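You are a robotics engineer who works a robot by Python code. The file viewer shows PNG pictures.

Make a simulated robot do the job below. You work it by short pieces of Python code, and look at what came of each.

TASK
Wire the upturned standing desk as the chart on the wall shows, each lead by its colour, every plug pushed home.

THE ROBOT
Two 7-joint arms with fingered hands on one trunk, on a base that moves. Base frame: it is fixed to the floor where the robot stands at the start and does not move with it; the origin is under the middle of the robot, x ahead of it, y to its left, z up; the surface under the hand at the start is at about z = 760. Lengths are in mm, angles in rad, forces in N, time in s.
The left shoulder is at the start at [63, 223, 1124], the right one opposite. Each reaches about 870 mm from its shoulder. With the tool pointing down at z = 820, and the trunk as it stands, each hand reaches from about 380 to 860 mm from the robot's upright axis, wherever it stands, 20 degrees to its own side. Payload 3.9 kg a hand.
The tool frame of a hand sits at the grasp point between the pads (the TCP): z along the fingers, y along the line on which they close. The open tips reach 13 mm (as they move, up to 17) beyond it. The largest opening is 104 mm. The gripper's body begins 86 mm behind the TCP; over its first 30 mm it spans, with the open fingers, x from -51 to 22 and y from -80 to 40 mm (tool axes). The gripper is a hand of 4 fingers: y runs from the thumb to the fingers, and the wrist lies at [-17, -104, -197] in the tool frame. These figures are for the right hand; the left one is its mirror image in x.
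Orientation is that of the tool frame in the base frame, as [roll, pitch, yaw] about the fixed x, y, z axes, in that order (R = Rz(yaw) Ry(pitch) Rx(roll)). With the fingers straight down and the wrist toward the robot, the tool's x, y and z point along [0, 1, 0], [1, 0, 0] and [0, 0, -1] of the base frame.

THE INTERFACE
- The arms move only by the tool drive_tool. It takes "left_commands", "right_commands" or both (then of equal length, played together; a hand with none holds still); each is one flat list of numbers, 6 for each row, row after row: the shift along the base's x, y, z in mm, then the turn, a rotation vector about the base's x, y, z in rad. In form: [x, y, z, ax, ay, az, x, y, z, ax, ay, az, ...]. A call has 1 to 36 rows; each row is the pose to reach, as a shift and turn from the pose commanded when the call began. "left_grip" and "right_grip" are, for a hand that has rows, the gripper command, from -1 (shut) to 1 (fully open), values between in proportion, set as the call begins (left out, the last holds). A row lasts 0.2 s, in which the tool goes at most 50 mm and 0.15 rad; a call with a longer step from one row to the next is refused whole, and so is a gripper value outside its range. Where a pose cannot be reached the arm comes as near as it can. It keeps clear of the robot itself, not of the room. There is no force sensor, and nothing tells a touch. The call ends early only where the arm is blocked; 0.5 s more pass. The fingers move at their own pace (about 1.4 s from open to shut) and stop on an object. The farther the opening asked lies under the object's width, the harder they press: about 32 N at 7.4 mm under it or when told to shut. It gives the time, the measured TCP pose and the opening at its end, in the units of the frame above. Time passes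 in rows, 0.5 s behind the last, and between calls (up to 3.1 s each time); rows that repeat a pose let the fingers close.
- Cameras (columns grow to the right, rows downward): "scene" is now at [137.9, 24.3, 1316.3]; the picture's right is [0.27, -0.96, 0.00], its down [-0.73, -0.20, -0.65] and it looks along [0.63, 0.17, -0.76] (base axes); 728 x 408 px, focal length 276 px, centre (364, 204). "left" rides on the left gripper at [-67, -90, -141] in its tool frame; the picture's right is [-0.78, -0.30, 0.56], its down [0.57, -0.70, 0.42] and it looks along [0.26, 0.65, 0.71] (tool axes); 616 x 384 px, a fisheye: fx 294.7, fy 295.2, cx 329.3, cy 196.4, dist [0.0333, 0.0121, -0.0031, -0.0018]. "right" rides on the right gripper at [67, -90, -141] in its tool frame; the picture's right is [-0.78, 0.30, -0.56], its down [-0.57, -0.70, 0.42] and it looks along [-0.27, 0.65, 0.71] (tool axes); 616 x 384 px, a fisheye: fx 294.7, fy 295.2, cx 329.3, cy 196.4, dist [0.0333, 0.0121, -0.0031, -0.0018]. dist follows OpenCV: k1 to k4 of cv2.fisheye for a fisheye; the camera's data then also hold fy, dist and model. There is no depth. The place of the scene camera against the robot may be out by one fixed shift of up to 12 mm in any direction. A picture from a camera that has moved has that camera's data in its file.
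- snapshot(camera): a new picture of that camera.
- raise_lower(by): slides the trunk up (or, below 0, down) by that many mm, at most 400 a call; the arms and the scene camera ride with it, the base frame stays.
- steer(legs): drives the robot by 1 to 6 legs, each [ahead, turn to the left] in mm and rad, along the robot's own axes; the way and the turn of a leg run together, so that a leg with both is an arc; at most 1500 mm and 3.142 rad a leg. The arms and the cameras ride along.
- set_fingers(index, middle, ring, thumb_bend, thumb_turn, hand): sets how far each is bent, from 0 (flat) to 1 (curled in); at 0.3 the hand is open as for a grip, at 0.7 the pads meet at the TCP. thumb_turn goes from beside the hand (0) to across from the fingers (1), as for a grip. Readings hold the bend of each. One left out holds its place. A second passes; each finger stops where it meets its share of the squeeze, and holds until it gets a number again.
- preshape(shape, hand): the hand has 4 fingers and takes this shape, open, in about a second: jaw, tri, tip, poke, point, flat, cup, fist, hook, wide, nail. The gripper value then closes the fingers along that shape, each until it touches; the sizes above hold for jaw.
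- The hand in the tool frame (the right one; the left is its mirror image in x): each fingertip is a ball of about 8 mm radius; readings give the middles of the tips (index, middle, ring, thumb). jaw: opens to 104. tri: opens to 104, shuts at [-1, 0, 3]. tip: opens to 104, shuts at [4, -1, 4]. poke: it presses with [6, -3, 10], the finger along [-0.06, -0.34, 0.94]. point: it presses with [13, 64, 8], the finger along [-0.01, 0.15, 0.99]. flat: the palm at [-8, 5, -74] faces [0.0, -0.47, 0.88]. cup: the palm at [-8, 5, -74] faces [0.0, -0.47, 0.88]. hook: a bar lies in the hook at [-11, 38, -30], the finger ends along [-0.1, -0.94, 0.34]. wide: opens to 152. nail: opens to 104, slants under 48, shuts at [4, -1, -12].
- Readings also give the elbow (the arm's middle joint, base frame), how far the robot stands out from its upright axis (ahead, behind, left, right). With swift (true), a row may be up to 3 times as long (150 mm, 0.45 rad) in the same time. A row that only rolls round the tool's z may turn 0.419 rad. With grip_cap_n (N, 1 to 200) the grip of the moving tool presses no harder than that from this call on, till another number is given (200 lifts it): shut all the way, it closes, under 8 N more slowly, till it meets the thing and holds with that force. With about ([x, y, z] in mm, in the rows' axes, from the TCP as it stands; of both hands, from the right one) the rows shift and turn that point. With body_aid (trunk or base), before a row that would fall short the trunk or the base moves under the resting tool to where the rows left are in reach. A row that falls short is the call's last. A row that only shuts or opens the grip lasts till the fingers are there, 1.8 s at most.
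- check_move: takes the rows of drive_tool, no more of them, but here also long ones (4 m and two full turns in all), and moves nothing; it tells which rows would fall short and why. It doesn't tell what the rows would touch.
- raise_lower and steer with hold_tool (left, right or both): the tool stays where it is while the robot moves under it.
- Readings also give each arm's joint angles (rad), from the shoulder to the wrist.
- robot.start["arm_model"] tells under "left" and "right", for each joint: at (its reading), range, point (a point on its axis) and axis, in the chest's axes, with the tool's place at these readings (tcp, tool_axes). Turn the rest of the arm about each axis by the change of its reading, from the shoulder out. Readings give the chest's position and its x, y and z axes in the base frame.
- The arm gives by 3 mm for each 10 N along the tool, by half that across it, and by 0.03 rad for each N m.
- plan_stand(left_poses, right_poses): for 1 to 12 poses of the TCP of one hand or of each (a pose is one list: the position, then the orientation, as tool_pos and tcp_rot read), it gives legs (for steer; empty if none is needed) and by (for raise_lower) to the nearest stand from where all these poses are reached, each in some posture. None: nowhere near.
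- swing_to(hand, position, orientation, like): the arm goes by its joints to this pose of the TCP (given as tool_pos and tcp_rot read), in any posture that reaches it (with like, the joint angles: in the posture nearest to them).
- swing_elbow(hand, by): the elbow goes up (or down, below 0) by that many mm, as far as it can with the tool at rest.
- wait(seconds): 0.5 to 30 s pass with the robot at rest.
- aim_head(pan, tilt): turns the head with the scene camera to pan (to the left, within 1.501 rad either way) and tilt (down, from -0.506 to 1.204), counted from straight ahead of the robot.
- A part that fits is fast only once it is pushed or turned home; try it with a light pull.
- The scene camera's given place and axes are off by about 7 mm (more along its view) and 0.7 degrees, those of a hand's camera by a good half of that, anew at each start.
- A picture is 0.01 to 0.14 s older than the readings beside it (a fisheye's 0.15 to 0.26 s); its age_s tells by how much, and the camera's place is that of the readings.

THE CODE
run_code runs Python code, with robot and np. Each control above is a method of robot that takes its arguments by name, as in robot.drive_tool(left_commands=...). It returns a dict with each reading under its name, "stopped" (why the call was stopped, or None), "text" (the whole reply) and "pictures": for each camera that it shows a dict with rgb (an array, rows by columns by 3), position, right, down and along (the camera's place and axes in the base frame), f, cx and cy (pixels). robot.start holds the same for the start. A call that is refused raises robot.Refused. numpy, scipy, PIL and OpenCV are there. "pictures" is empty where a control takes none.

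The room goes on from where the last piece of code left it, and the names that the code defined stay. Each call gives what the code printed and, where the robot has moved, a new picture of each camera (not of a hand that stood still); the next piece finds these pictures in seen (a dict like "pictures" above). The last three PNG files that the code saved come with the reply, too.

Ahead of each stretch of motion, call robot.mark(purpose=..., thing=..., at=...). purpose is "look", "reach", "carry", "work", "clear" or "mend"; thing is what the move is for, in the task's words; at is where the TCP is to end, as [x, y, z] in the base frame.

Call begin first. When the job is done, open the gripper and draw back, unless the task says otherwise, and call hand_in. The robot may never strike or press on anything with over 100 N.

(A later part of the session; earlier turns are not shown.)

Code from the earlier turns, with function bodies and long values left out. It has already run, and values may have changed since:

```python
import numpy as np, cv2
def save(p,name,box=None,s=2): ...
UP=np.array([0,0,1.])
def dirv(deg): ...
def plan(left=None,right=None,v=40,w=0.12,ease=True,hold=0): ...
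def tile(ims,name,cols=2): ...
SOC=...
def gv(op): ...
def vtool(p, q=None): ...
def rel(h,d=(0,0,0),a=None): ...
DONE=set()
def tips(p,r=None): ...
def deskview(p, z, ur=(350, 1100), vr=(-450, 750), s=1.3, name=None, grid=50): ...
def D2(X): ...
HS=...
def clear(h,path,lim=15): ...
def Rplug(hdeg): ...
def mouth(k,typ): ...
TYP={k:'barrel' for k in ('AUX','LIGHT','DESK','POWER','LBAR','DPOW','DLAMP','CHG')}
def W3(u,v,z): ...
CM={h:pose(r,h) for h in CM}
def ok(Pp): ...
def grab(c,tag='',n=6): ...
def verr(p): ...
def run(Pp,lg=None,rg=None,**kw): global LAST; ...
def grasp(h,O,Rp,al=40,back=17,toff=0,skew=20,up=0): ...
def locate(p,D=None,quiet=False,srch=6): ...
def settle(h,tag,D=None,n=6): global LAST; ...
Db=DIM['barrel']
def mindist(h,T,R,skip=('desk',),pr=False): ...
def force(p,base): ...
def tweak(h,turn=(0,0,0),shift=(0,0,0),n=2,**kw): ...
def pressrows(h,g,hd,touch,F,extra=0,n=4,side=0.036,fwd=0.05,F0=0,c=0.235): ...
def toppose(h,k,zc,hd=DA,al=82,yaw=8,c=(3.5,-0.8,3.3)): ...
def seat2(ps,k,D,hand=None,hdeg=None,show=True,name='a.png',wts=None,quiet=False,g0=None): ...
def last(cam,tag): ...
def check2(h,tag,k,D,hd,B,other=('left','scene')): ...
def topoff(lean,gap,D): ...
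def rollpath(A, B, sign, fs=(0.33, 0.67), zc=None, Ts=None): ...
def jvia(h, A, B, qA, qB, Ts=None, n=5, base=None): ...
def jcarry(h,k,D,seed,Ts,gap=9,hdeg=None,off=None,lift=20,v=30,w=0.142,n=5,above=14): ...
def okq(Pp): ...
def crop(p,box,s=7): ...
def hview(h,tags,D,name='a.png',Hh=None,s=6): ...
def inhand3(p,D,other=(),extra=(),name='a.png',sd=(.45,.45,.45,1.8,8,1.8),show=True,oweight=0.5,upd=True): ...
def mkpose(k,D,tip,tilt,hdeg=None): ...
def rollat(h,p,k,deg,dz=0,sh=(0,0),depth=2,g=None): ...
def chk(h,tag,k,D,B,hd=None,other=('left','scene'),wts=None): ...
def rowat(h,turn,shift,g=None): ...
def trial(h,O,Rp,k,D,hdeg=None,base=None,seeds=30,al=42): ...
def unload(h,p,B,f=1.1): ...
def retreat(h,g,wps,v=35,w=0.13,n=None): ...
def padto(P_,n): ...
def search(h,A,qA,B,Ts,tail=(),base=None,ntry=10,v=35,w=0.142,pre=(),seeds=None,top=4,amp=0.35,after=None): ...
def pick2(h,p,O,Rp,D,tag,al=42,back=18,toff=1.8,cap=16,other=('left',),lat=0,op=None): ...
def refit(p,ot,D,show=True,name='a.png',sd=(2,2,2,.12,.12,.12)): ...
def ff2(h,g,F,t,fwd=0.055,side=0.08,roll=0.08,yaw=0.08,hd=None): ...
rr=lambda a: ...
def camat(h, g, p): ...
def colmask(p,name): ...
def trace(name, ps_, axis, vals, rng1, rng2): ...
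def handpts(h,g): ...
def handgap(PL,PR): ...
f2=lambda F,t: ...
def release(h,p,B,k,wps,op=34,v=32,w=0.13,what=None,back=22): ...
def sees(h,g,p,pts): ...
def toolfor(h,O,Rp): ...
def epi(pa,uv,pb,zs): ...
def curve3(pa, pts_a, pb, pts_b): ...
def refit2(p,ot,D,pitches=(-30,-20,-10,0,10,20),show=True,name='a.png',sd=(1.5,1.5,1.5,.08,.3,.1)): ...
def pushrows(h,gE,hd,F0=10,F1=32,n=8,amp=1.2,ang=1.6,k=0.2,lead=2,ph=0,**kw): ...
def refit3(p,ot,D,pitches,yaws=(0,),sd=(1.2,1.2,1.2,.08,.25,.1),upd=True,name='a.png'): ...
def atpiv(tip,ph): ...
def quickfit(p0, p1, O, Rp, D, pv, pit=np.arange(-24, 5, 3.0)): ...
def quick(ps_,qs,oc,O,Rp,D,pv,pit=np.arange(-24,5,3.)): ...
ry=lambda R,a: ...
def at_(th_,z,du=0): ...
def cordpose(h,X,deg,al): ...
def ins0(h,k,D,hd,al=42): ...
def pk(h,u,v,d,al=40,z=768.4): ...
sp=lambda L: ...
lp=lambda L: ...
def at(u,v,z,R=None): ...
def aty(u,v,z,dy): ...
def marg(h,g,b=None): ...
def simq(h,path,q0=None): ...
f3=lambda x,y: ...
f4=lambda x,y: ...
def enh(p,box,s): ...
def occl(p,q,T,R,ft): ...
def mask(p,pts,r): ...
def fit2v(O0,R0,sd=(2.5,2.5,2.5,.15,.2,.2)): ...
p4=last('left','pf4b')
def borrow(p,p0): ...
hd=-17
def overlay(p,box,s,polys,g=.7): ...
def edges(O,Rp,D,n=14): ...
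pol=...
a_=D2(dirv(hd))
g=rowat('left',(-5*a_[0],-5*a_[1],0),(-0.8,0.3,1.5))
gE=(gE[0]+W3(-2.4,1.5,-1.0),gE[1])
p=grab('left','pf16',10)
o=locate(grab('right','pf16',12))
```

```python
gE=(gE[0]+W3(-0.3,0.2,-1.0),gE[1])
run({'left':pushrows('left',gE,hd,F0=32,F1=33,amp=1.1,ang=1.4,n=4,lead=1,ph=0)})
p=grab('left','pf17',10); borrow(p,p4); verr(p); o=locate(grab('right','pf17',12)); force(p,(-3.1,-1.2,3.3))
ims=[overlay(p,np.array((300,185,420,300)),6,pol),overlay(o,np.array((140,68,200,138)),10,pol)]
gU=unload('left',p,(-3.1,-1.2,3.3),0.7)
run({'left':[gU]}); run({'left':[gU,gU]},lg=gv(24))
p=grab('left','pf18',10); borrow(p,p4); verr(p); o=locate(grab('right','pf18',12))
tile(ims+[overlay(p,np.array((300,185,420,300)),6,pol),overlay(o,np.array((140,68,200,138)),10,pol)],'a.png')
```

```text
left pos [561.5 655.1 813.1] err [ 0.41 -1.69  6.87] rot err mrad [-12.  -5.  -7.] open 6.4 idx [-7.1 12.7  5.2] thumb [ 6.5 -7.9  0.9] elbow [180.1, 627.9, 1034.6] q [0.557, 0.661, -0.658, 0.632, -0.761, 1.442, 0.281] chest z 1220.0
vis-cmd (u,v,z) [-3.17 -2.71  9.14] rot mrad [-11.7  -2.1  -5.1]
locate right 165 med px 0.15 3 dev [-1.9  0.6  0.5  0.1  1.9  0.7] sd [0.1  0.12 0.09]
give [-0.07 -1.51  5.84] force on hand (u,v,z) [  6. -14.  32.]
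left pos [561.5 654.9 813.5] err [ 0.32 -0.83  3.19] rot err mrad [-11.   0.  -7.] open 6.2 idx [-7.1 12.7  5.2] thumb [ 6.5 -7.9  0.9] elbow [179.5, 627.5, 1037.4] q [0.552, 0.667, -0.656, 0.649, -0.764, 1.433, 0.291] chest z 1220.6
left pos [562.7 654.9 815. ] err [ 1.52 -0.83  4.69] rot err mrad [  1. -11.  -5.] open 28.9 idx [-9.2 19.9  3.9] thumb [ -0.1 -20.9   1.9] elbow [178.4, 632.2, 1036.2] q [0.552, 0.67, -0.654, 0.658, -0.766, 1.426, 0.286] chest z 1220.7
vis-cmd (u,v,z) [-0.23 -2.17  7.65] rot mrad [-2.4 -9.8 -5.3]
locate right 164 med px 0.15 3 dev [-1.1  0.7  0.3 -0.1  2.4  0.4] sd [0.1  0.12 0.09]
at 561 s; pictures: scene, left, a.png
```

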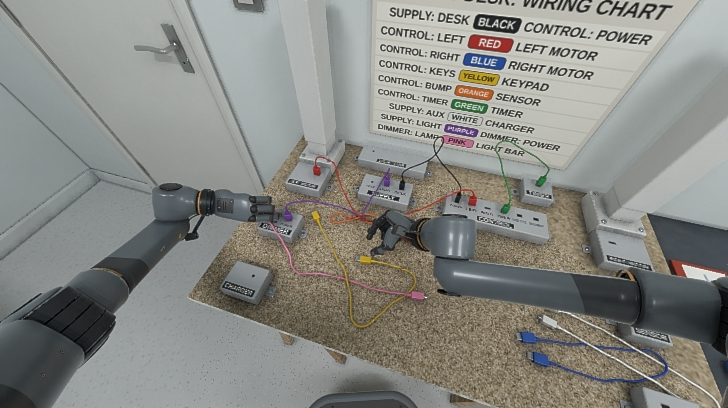

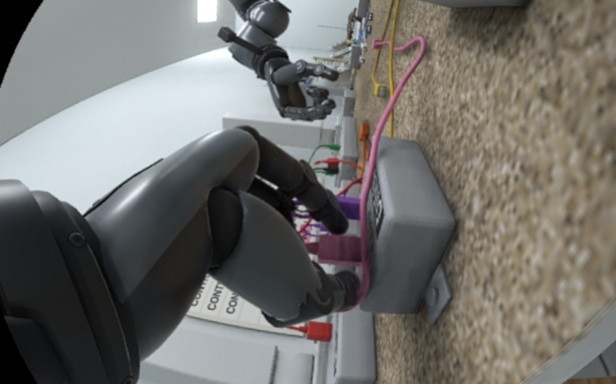

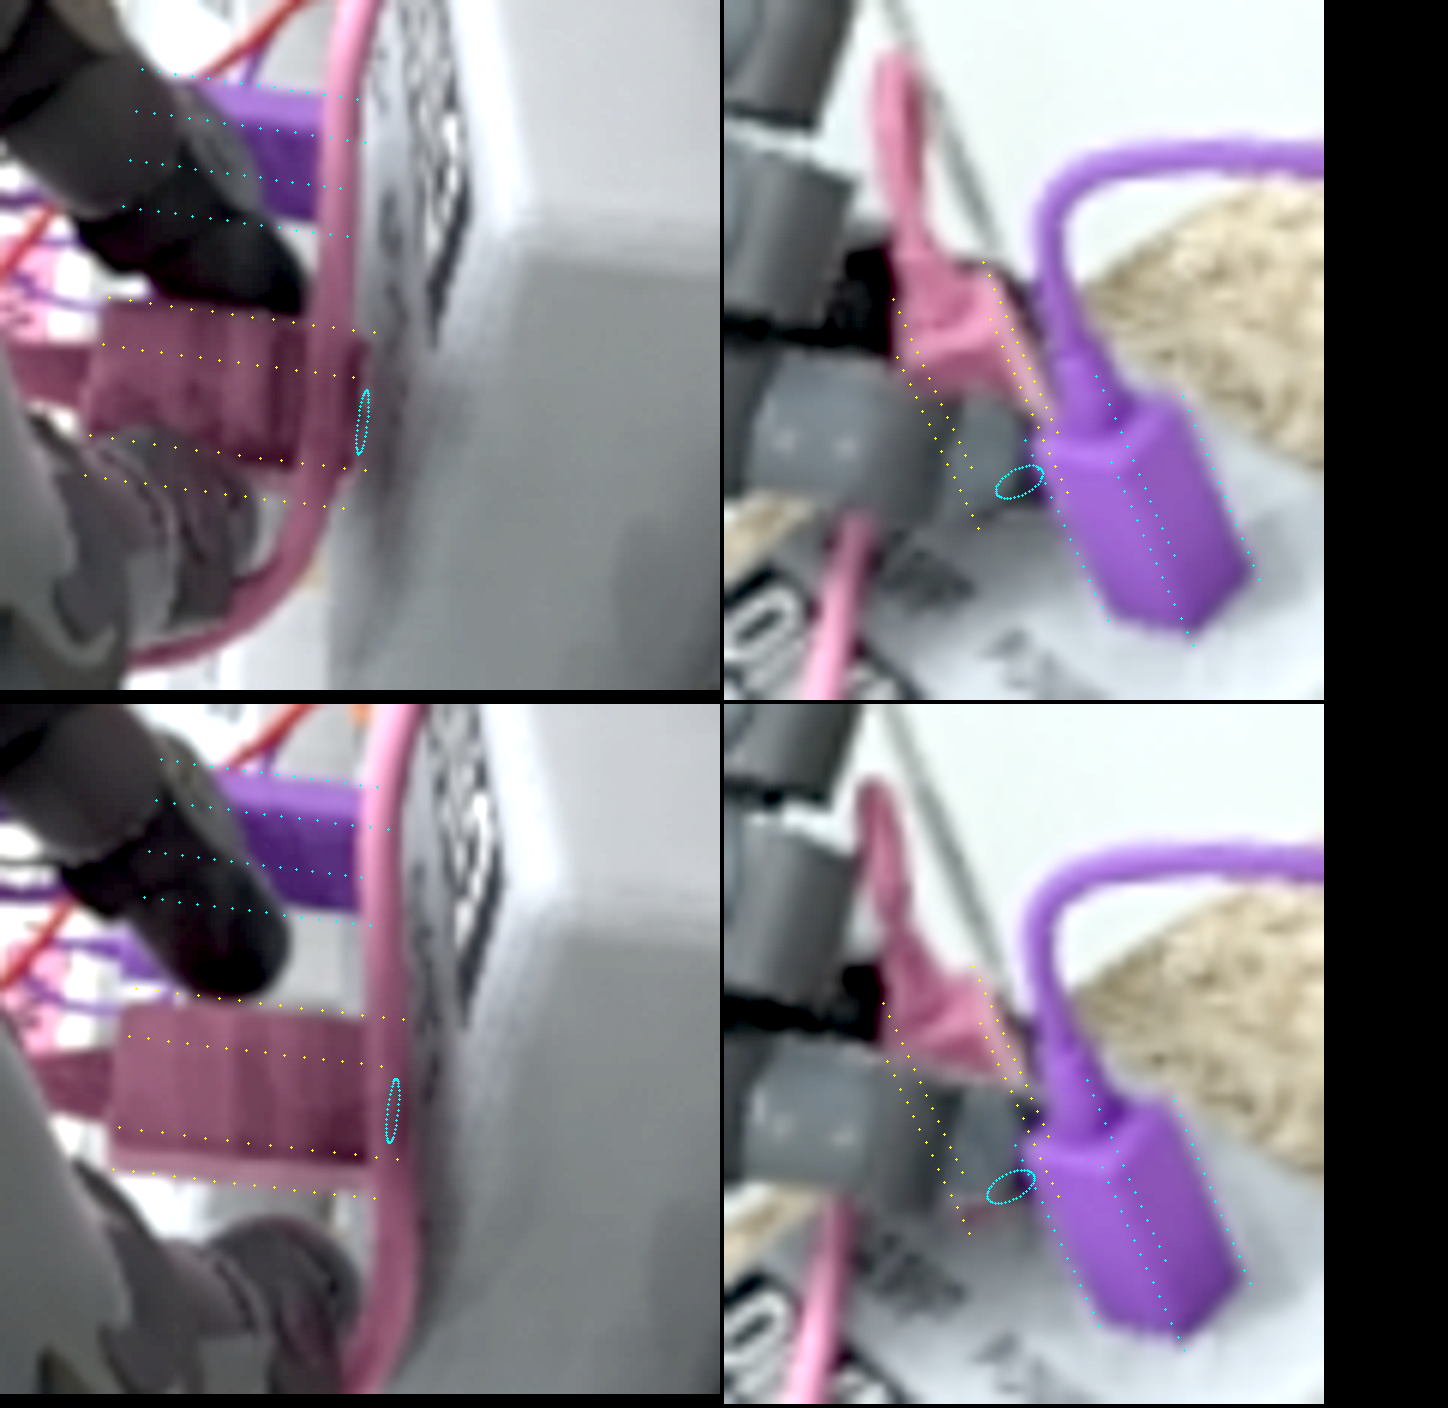

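```python
a=dirv(hd); A=CM['left']
g1=(A[0]-a*20+UP*8,A[1]); g2=(A[0]-a*50+UP*20,A[1]); g3=rowat('left',(5*a_[0],5*a_[1],0),(0,0,0),(A[0]-a*75+UP*45,A[1]))
robot.mark(purpose='clear',thing='let go of the pink plug in DIMMER LAMP',at=[float(x) for x in g3[0]])
Pp=plan(left=[g1,g2,g3],v=18); clear('left',Pp['left']); print(ok(Pp))
run(Pp,lg=gv(30)); DONE.add('DLAMP')
p=settle('left','pf19'); o=locate(grab('right','pf19',12)); s=locate(grab('scene','pf19',8))
seat2([p,o],'DLAMP',Db,'left',hd,wts=[1,1]); seat2([p,o],'DPOW',Db,'left',22,wts=[1,1],name='b.png')
deskview(o,765,(380,800),(80,620),2,'d.png')
```

```text
clear left [(7.5, ('thIP', 'DIMMER'), 0)]
True
left pos [489.5 677.4 855.7] err [0.19 0.2  0.36] rot err mrad [ 0. -3.  1.] open 31.5 idx [-9.5 23.2  3.9] thumb [ -0.3 -24.8   3. ] elbow [79.4, 654.4, 1048.4] q [0.279, 0.913, -0.476, 1.098, -0.808, 1.363, 0.374] chest z 1218.7
locate left 42 med px 0.24 1 dev [-0.2 -1.3  0.4  1.4  1.   0.5] sd [0.16 0.17 0.26]
vis-cmd (u,v,z) [-0.53 -0.89  2.5 ] rot mrad [ 1.5 -0.2  1.4]
locate right 159 med px 0.16 3 dev [-0.7 -1.   0.1  1.  -0.1 -0.2] sd [0.1  0.11 0.09]
locate scene 296 med px 0.06 0 dev [ 0.7 -1.7 -0.7  0.2 -0.8  1. ] sd [0.6  0.41 0.26]
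DLAMP pf19 GAP 2.12 offset [-0.04  0.05] lean [-3.21 -1.43  1.35] score 47
DPOW pf19 GAP 0.70 offset [-0.03 -0.  ] lean [0.23 0.75 1.9 ] score 53
at 563 s; pictures: scene, left, a.png, b.png, d.png
```

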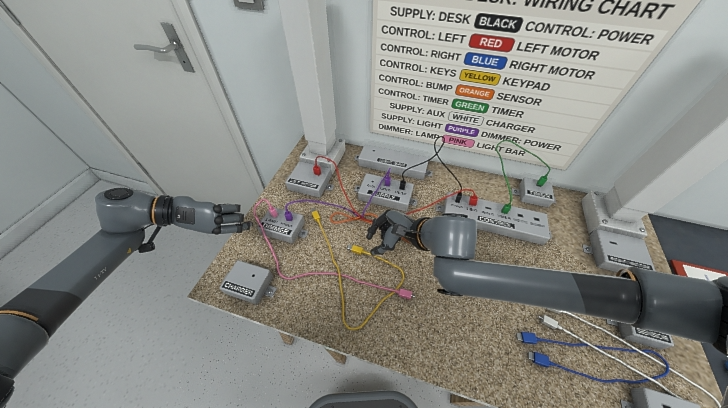

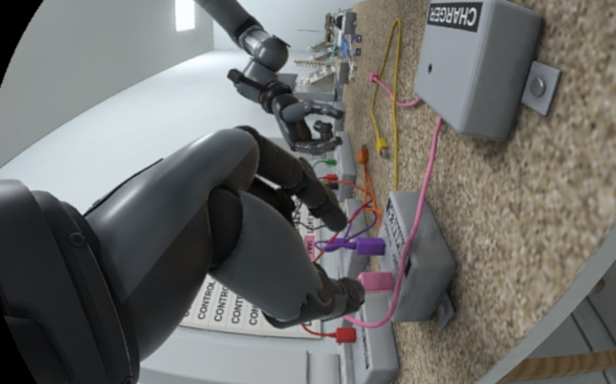

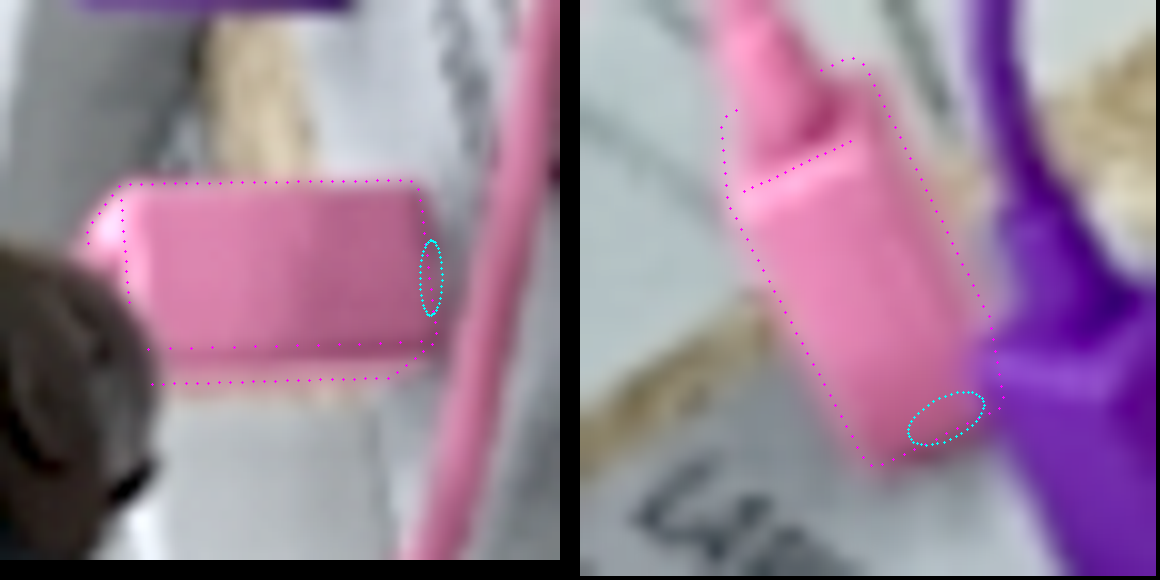

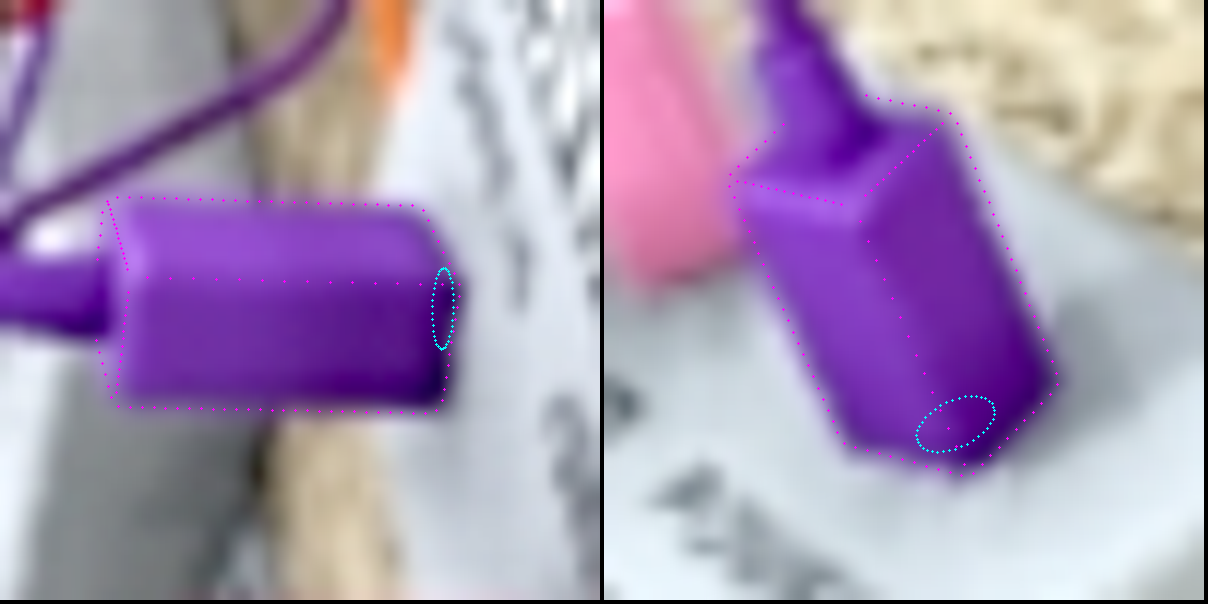

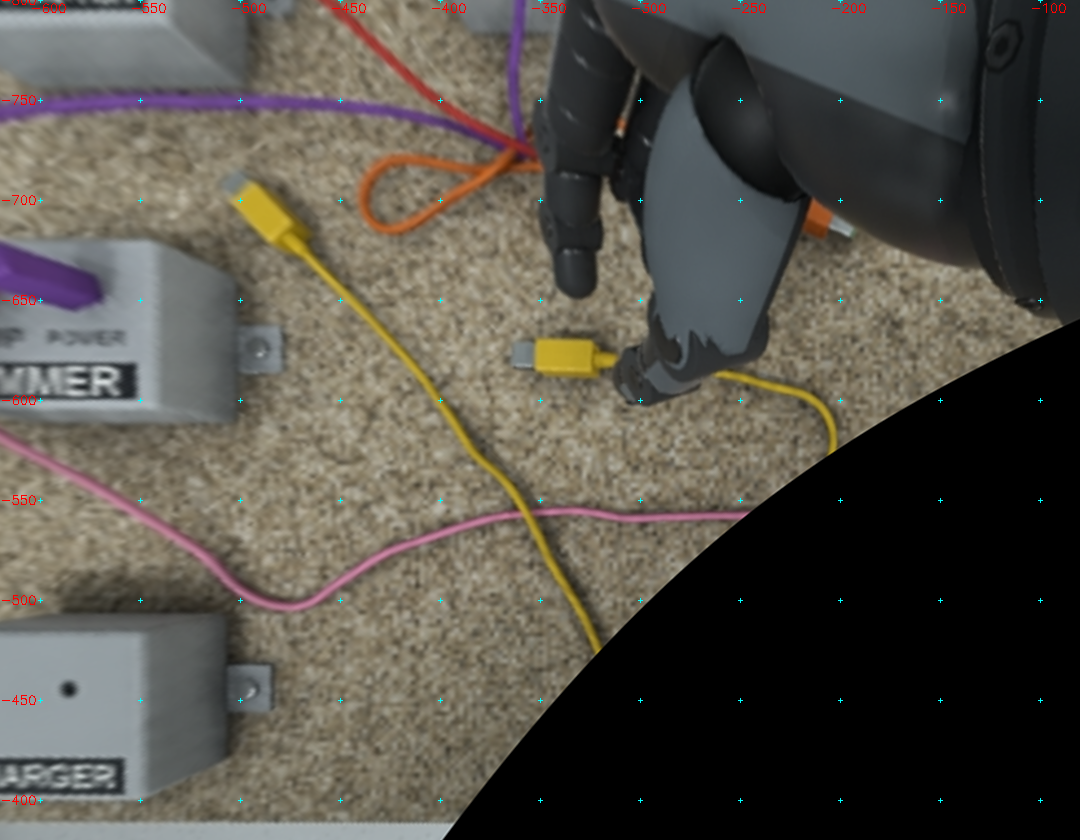

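```python
tile([enh(p,(300,200,440,350),5),enh(o,(100,50,220,190),5)],'a.png')
save(s,'b.png',(230,170,330,300),7)
```

```text
at 563 s; pictures: a.png, b.png
```

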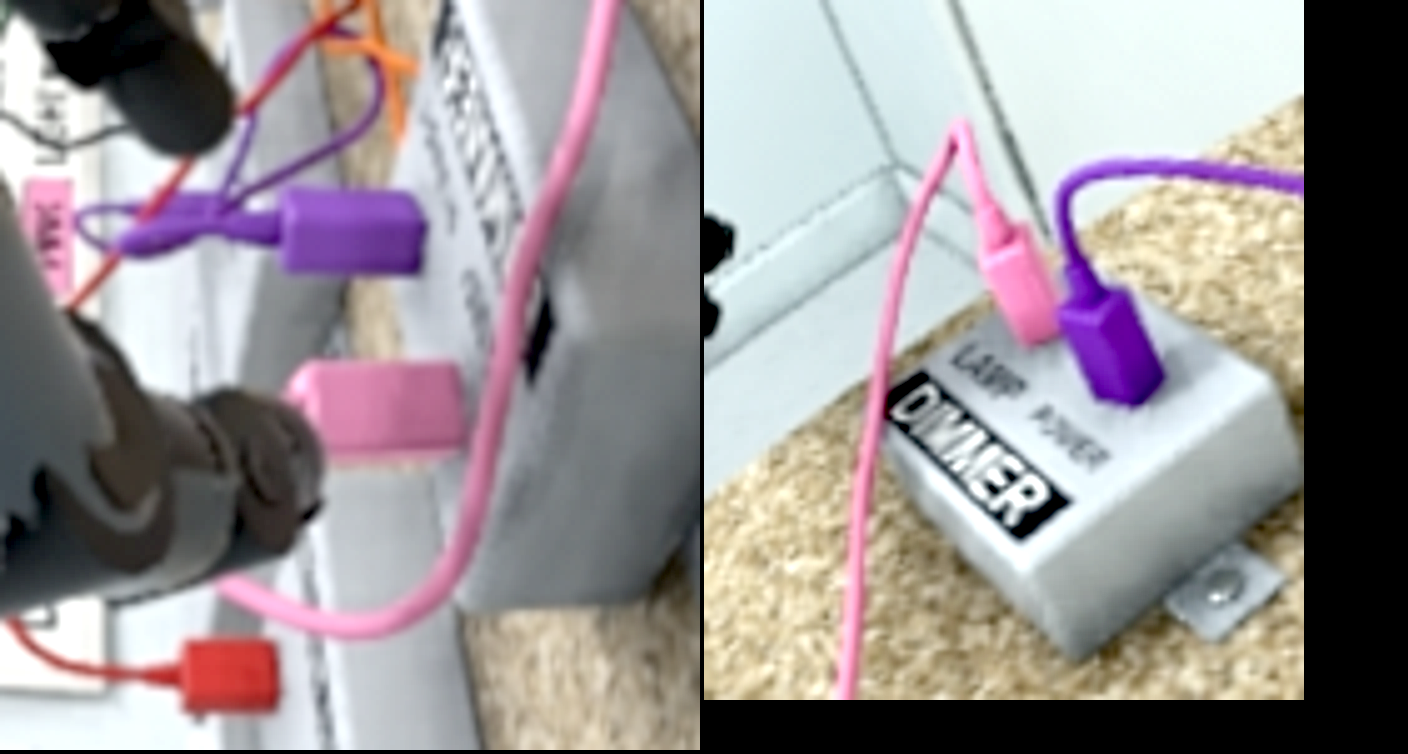

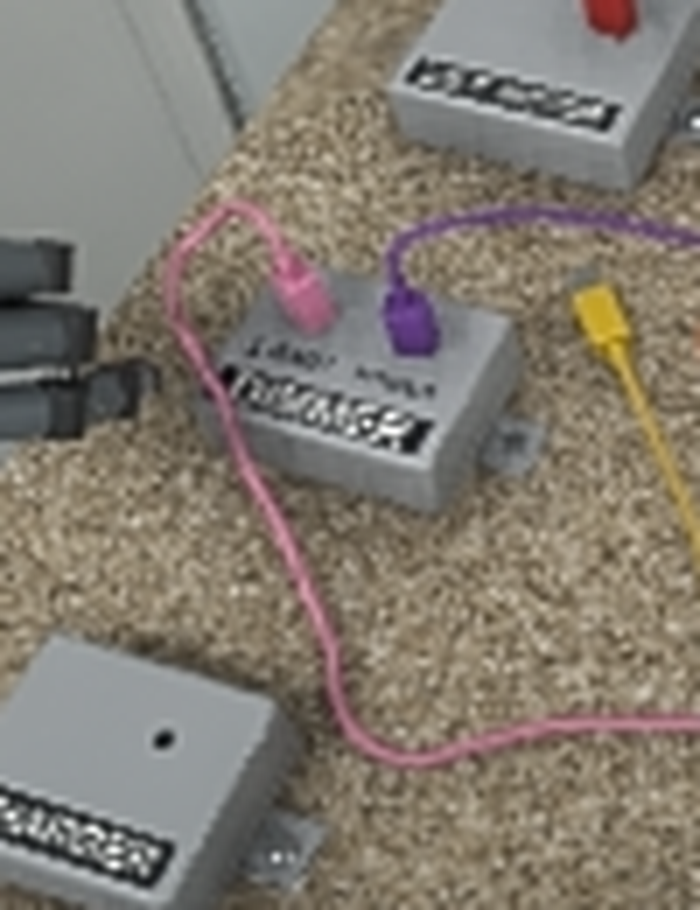

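```python
f5=lambda x,y:(300+x/5,200+y/5); f7=lambda x,y:(230+x/7,170+y/7)
out=curve3(p,[f5(230,590),f5(290,615),f5(360,628),f5(430,600),f5(470,520),f5(495,410),f5(520,280),f5(560,180)],s,[f7(280,245),f7(235,208),f7(185,245),f7(172,300),f7(195,355),f7(228,410),f7(245,470),f7(290,550),f7(330,650)])
hd=-15; goal=grasp('left',SOC['DLAMP']+UP*1.6,Rplug(hd),40,22.5,1.5,14); a_=D2(dirv(hd)); goal=rowat('left',(-5*a_[0],-5*a_[1],0),(0,0,0),goal)
print(mindist('left',*goal)); print({k:D2(goal[0]+goal[1]@np.array(HS[k][0],float)).round(0) for k in ('thIP','thMCP','idxDIP','idxPIP','cam')})
```

```text
(346.0, 318.0) [650.6 602.3 838.4] t 1.0 1.7
(358.0, 323.0) [646.2 610.5 830.5] t 1.4 0.0
(372.0, 325.6) [635.  619.8 822.7] t 2.1 0.2
(386.0, 320.0) [626.1 620.5 814.1] t 2.7 0.2
(394.0, 304.0) [615.  614.1 809.7] t 3.3 0.5
(399.0, 282.0) [604.  602.4 806.4] t 3.9 0.2
(404.0, 256.0) [592.6 586.8 801.9] t 4.7 0.5
(412.0, 236.0) [582.4 576.2 796. ] t 5.3 0.4
(8.6, 'idxDIP', 'plug DLAMP')
{'thIP': array([626., 607., 826.]), 'thMCP': array([608., 629., 846.]), 'idxDIP': array([617., 553., 834.]), 'idxPIP': array([597., 554., 853.]), 'cam': array([509., 721., 846.])}
at 563 s; pictures: none, as the robot has not moved
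```

```python
BL=(-1.2,-1.2,2.6); gN=(goal[0]-W3(*BL),goal[1]); a=dirv(hd)
robot.mark(purpose='mend',thing='pink plug in DIMMER LAMP, press home again',at=[float(x) for x in gN[0]])
Pp=plan(left=[(gN[0]-a*28+UP*12,gN[1]),gN],v=16,hold=1); clear('left',Pp['left'],8); run(Pp,lg=gv(25))
p=grab('left','pf20',10); borrow(p,p4); verr(p); p_=locate(grab('left','pf20x',10)); verr(p_); o=locate(grab('right','pf20',12))
print([(D2(t)-D2(SOC['DLAMP'])).round(1) for t in tips(p,p['r'])[::3]])
pol=[(edges(SOC['DPOW']+UP*.4,Rplug(22),Db),(0,255,255)),(edges(SOC['DLAMP']+UP*.4,Rplug(hd),Db),(255,255,0)),(mouth('DLAMP',TYP['DLAMP']),(0,255,255))]
tile([overlay(p,np.array((300,185,420,300)),7,pol),overlay(o,np.array((140,68,200,138)),11,pol)],'a.png')
```

```text
clear left [(7.0, ('idxDIP', 'plug DLAMP'), 7)]
left pos [558.9 653.2 826.6] err [-0.33  0.64  1.32] rot err mrad [-3. -1. -0.] open 25.5 idx [-8.8 20.1  4.1] thumb [ -0.1 -20.8   2.9] elbow [166.0, 637.9, 1040.5] q [0.52, 0.719, -0.614, 0.78, -0.852, 1.403, 0.3] chest z 1218.7
vis-cmd (u,v,z) [-3.25  0.51  3.03] rot mrad [-4.1  1.7  2.6]
locate left 25 med px 0.23 0 dev [-0.9 -1.   1.1  1.2  0.7 -2. ] sd [0.23 0.42 0.39]
vis-cmd (u,v,z) [-2.27 -0.2   2.79] rot mrad [-2.2  1.9 -1.2]
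locate right 159 med px 0.16 3 dev [-0.7 -1.3 -0.   1.2 -0.3 -0.5] sd [0.1  0.11 0.09]
[array([-11.5, -17.7,  26.9]), array([ 3.4, 21.1, 21.9])]
at 565 s; pictures: scene, left, a.png
```

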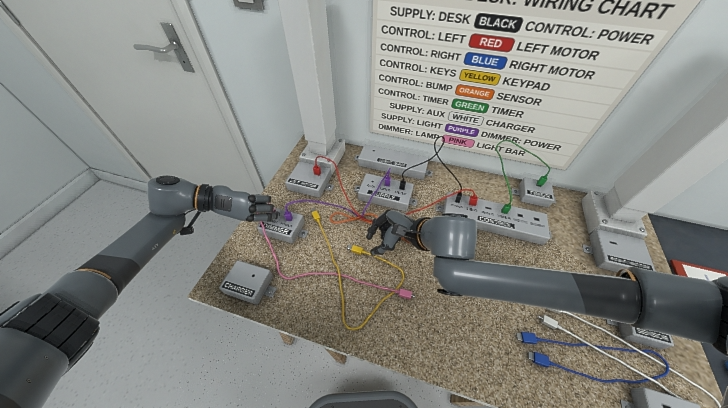

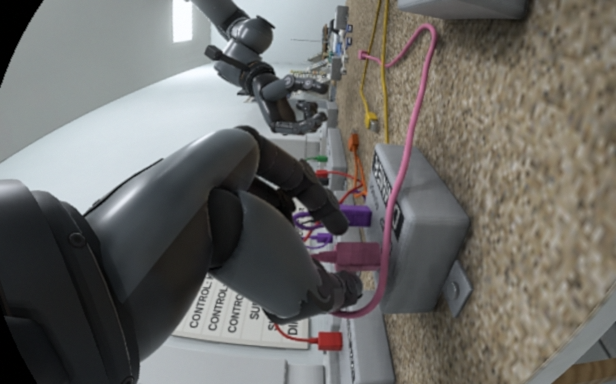

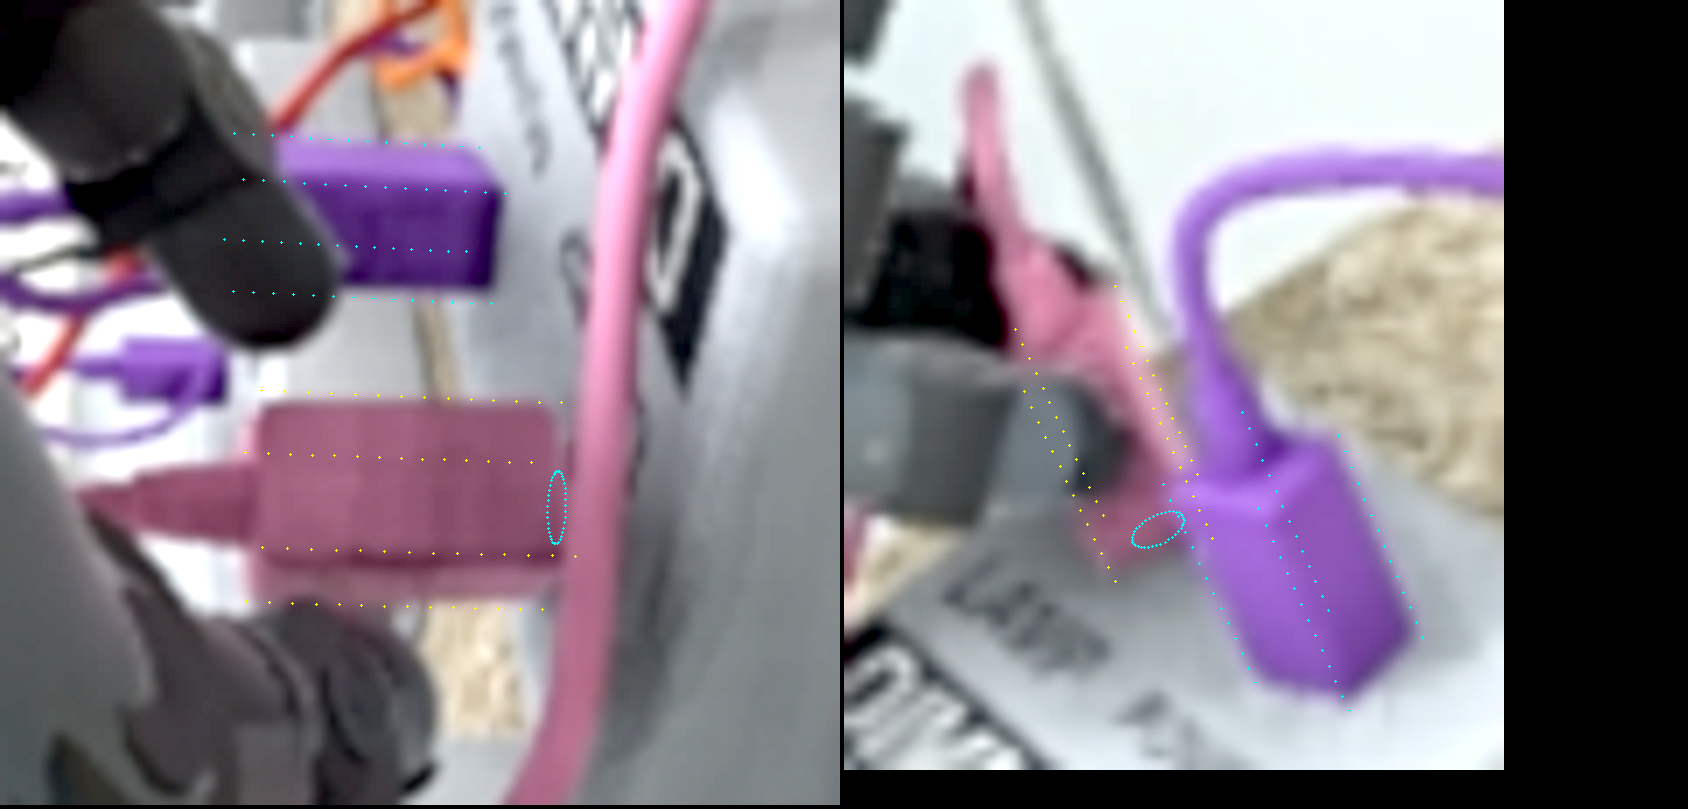

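```python
g=rel('left',W3(1.4,-1.6,-2.0))
run({'left':[g,g]},lg=-1,grip_cap_n=10); run({'left':[g]},lg=-1,grip_cap_n=24)
p=grab('left','pf21',10); borrow(p,p4); verr(p); o=locate(grab('right','pf21',12)); B2=D2(vtool(p)[0]-p['cm'][0])
tile([overlay(p,np.array((300,185,420,300)),7,pol),overlay(o,np.array((140,68,200,138)),11,pol)],'a.png')
print([(D2(t)-D2(SOC['DLAMP'])).round(1) for t in tips(p,p['r'])[::3]])
```

```text
left pos [561.2 651.4 824.1] err [0.37 0.25 0.82] rot err mrad [-3. -1. -0.] open 8.3 idx [-8.2 12.   5.6] thumb [ -0.2 -16.9   3.6] elbow [167.9, 636.6, 1037.2] q [0.524, 0.712, -0.616, 0.773, -0.853, 1.4, 0.297] chest z 1218.7
left pos [561.4 651.4 822.7] err [ 0.57  0.25 -0.58] rot err mrad [-5.  0.  0.] open 7.0 idx [-8.4 10.9  4.2] thumb [  1.7 -13.5   2.6] elbow [167.9, 636.6, 1037.2] q [0.522, 0.712, -0.616, 0.773, -0.853, 1.4, 0.298] chest z 1218.6
vis-cmd (u,v,z) [-2.46  0.09  2.36] rot mrad [-1.6  3.   2.2]
locate right 159 med px 0.17 3 dev [-0.7 -1.4 -0.1  1.4 -0.3 -0.4] sd [0.1  0.11 0.09]
[array([ -6.8, -11.2,  21.7]), array([ 4.9, 12.5, 22.9])]
at 567 s; pictures: scene, left, a.png
```

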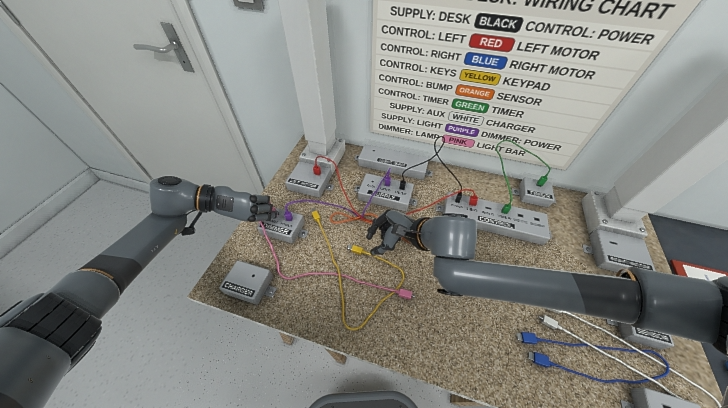

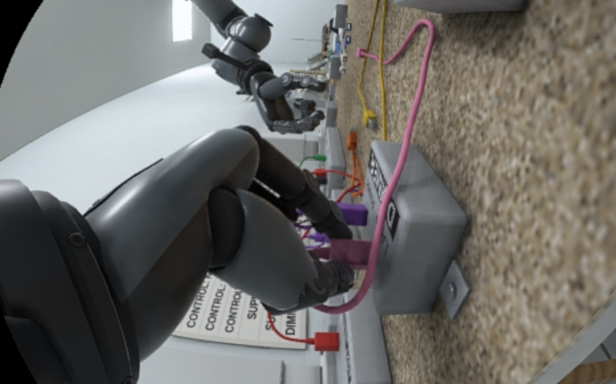

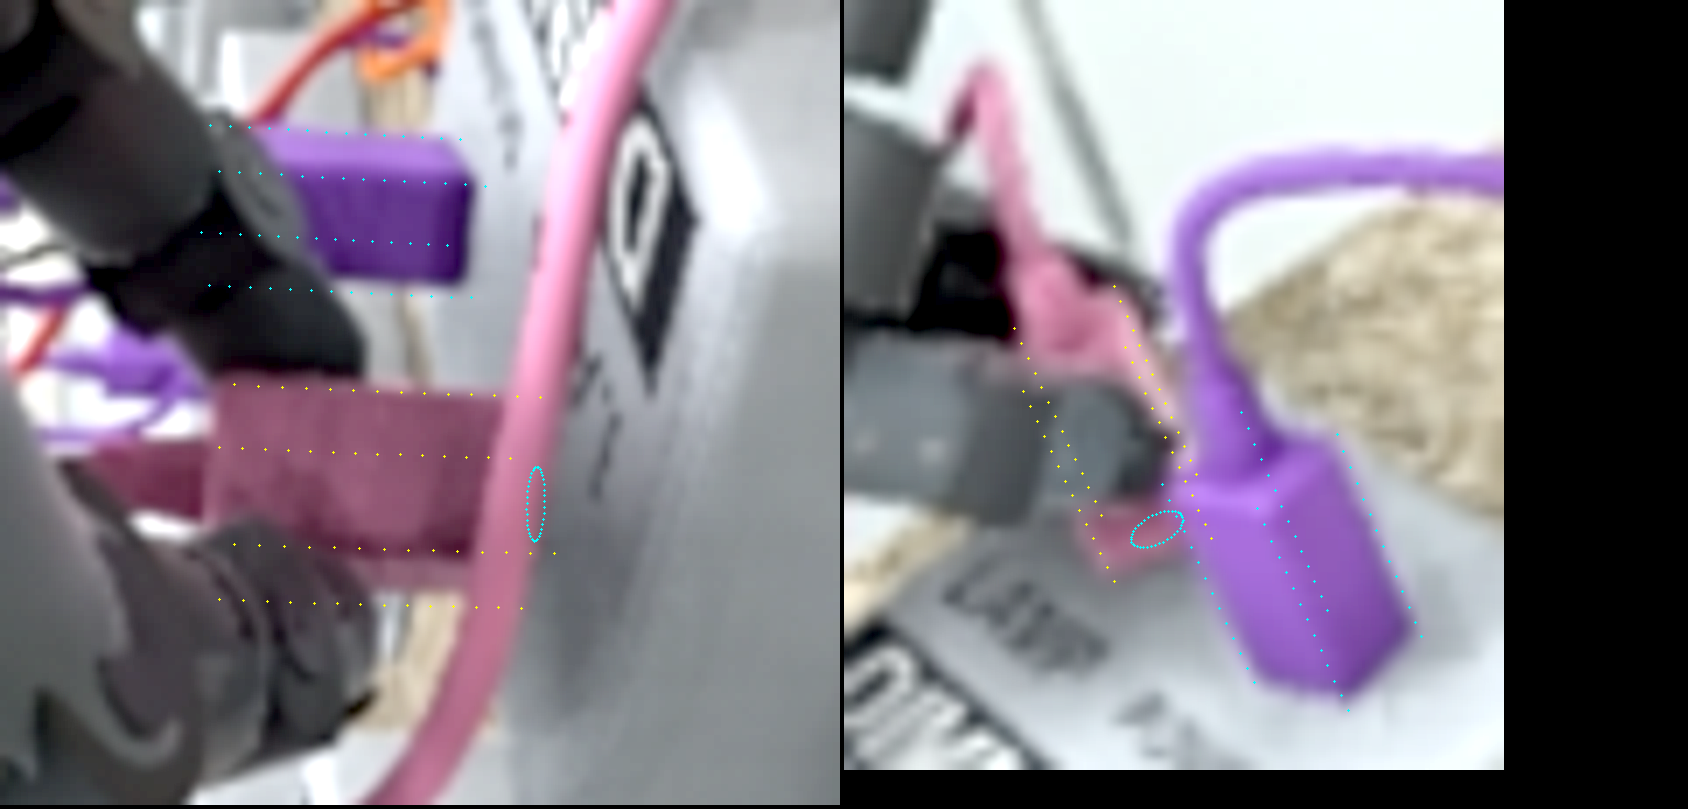

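```python
robot.mark(purpose='work',thing='pink plug into DIMMER LAMP',at=[float(x) for x in CM['left'][0]-UP*2])
gE=rel('left',W3(-2.2,0.8,-3.2))
run({'left':pushrows('left',gE,hd,F0=16,F1=33,amp=1.3,ang=1.6,n=8,lead=2,ph=np.pi)},lg=-1,grip_cap_n=28)
p=grab('left','pf22',10); borrow(p,p4); verr(p); o=locate(grab('right','pf22',12)); force(p,B2)
tile([overlay(p,np.array((300,185,420,300)),7,pol),overlay(o,np.array((140,68,200,138)),11,pol)],'a.png')
```

```text
left pos [562.4 653.  820.5] err [ 1.37 -1.    7.03] rot err mrad [ -8. -11.  -2.] open 6.0 idx [-7.9 12.   4.7] thumb [  2.7 -11.7   1.8] elbow [165.6, 632.6, 1035.3] q [0.517, 0.689, -0.606, 0.737, -0.819, 1.398, 0.304] chest z 1219.2
vis-cmd (u,v,z) [-0.58 -1.93 10.02] rot mrad [-9.3 -8.3 -1. ]
locate right 158 med px 0.16 3 dev [-0.9 -0.8  0.7 -0.3  1.6 -0.8] sd [0.1  0.11 0.1 ]
give [ 1.88 -2.01  7.66] force on hand (u,v,z) [ 19. -17.  45.]
at 570 s; pictures: scene, a.png
```

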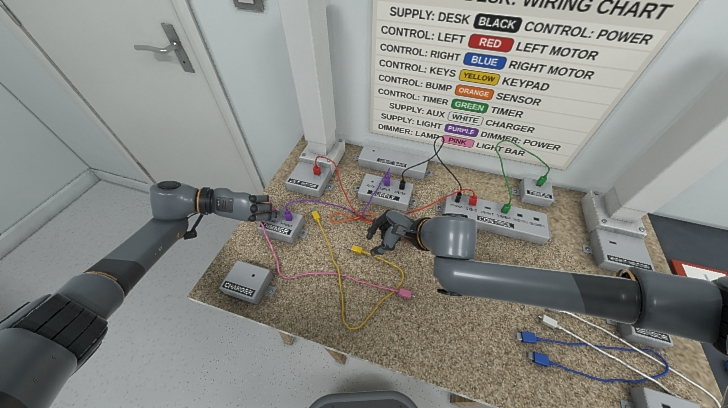

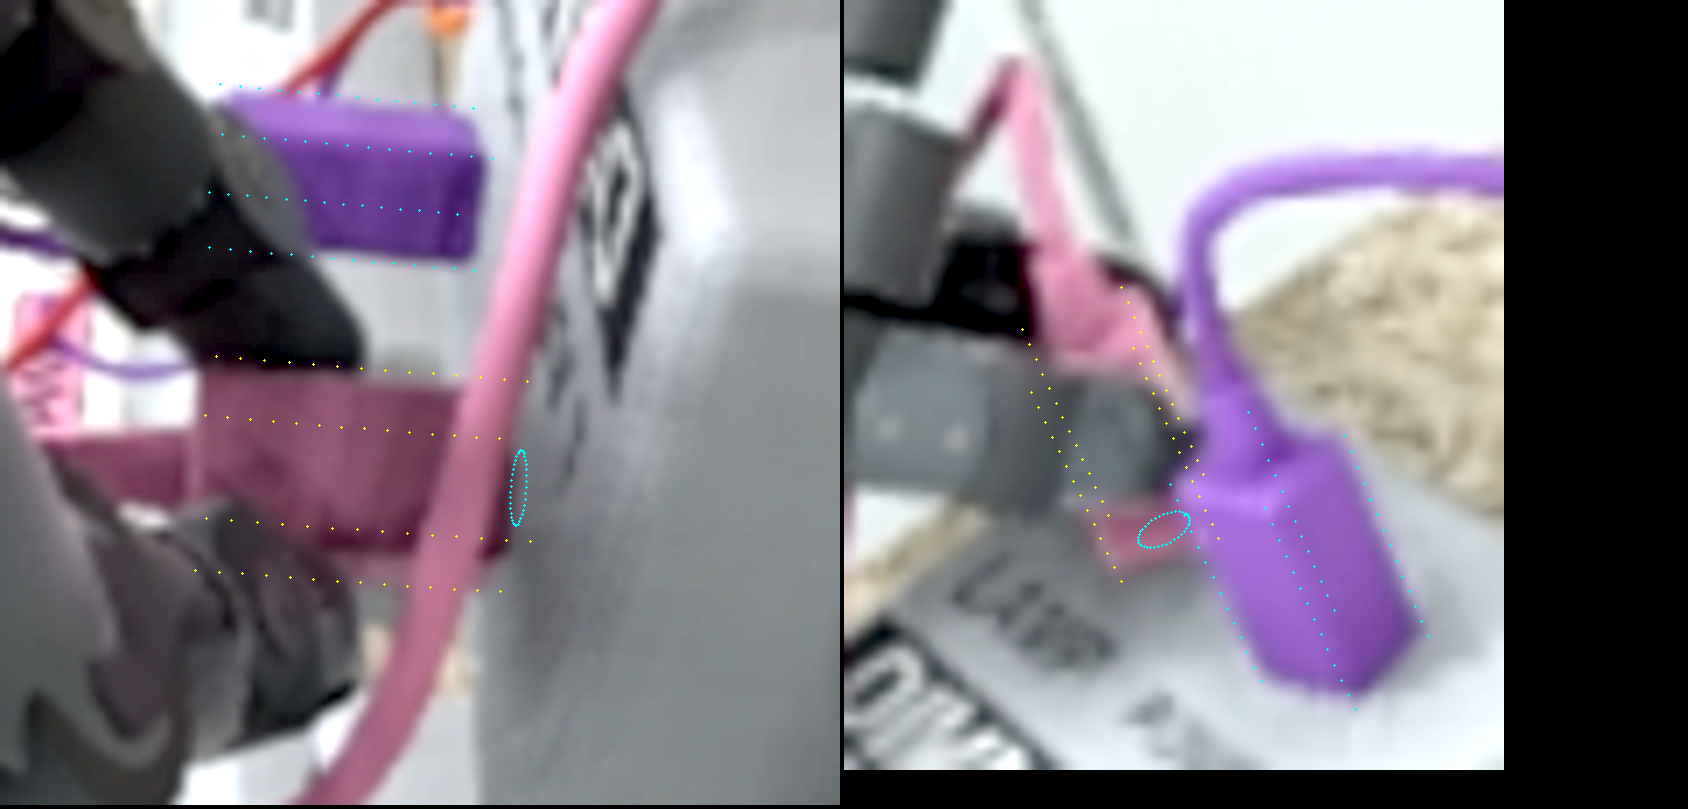

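```python
gU=unload('left',p,B2,0.92)
run({'left':[gU]}); run({'left':[gU,gU]},lg=gv(26))
p=grab('left','pf23',12); borrow(p,p4); verr(p); o=locate(grab('right','pf23',12))
tile([overlay(p,np.array((300,185,420,300)),7,pol),overlay(o,np.array((140,68,200,138)),11,pol)],'a.png')
```

```text
left pos [562.5 654.2 822.4] err [-0.49  1.82  1.88] rot err mrad [-3. -1. -2.] open 5.8 idx [-7.9 12.   4.7] thumb [  2.  -11.6   2.9] elbow [164.9, 634.4, 1034.3] q [0.511, 0.698, -0.604, 0.759, -0.824, 1.388, 0.321] chest z 1219.7
left pos [564.1 653.5 822. ] err [1.11 1.12 1.48] rot err mrad [-1. -4. -1.] open 29.1 idx [-8.8 20.9  3.5] thumb [ -0.9 -22.9   2.7] elbow [169.5, 634.0, 1035.1] q [0.513, 0.698, -0.604, 0.759, -0.824, 1.384, 0.319] chest z 1220.0
vis-cmd (u,v,z) [-1.41  0.16  4.08] rot mrad [-2.2 -2.8  0.2]
locate right 161 med px 0.16 3 dev [-1.1 -0.5  0.9 -0.6  1.4  1.5] sd [0.1  0.11 0.09]
at 573 s; pictures: scene, left, a.png
```

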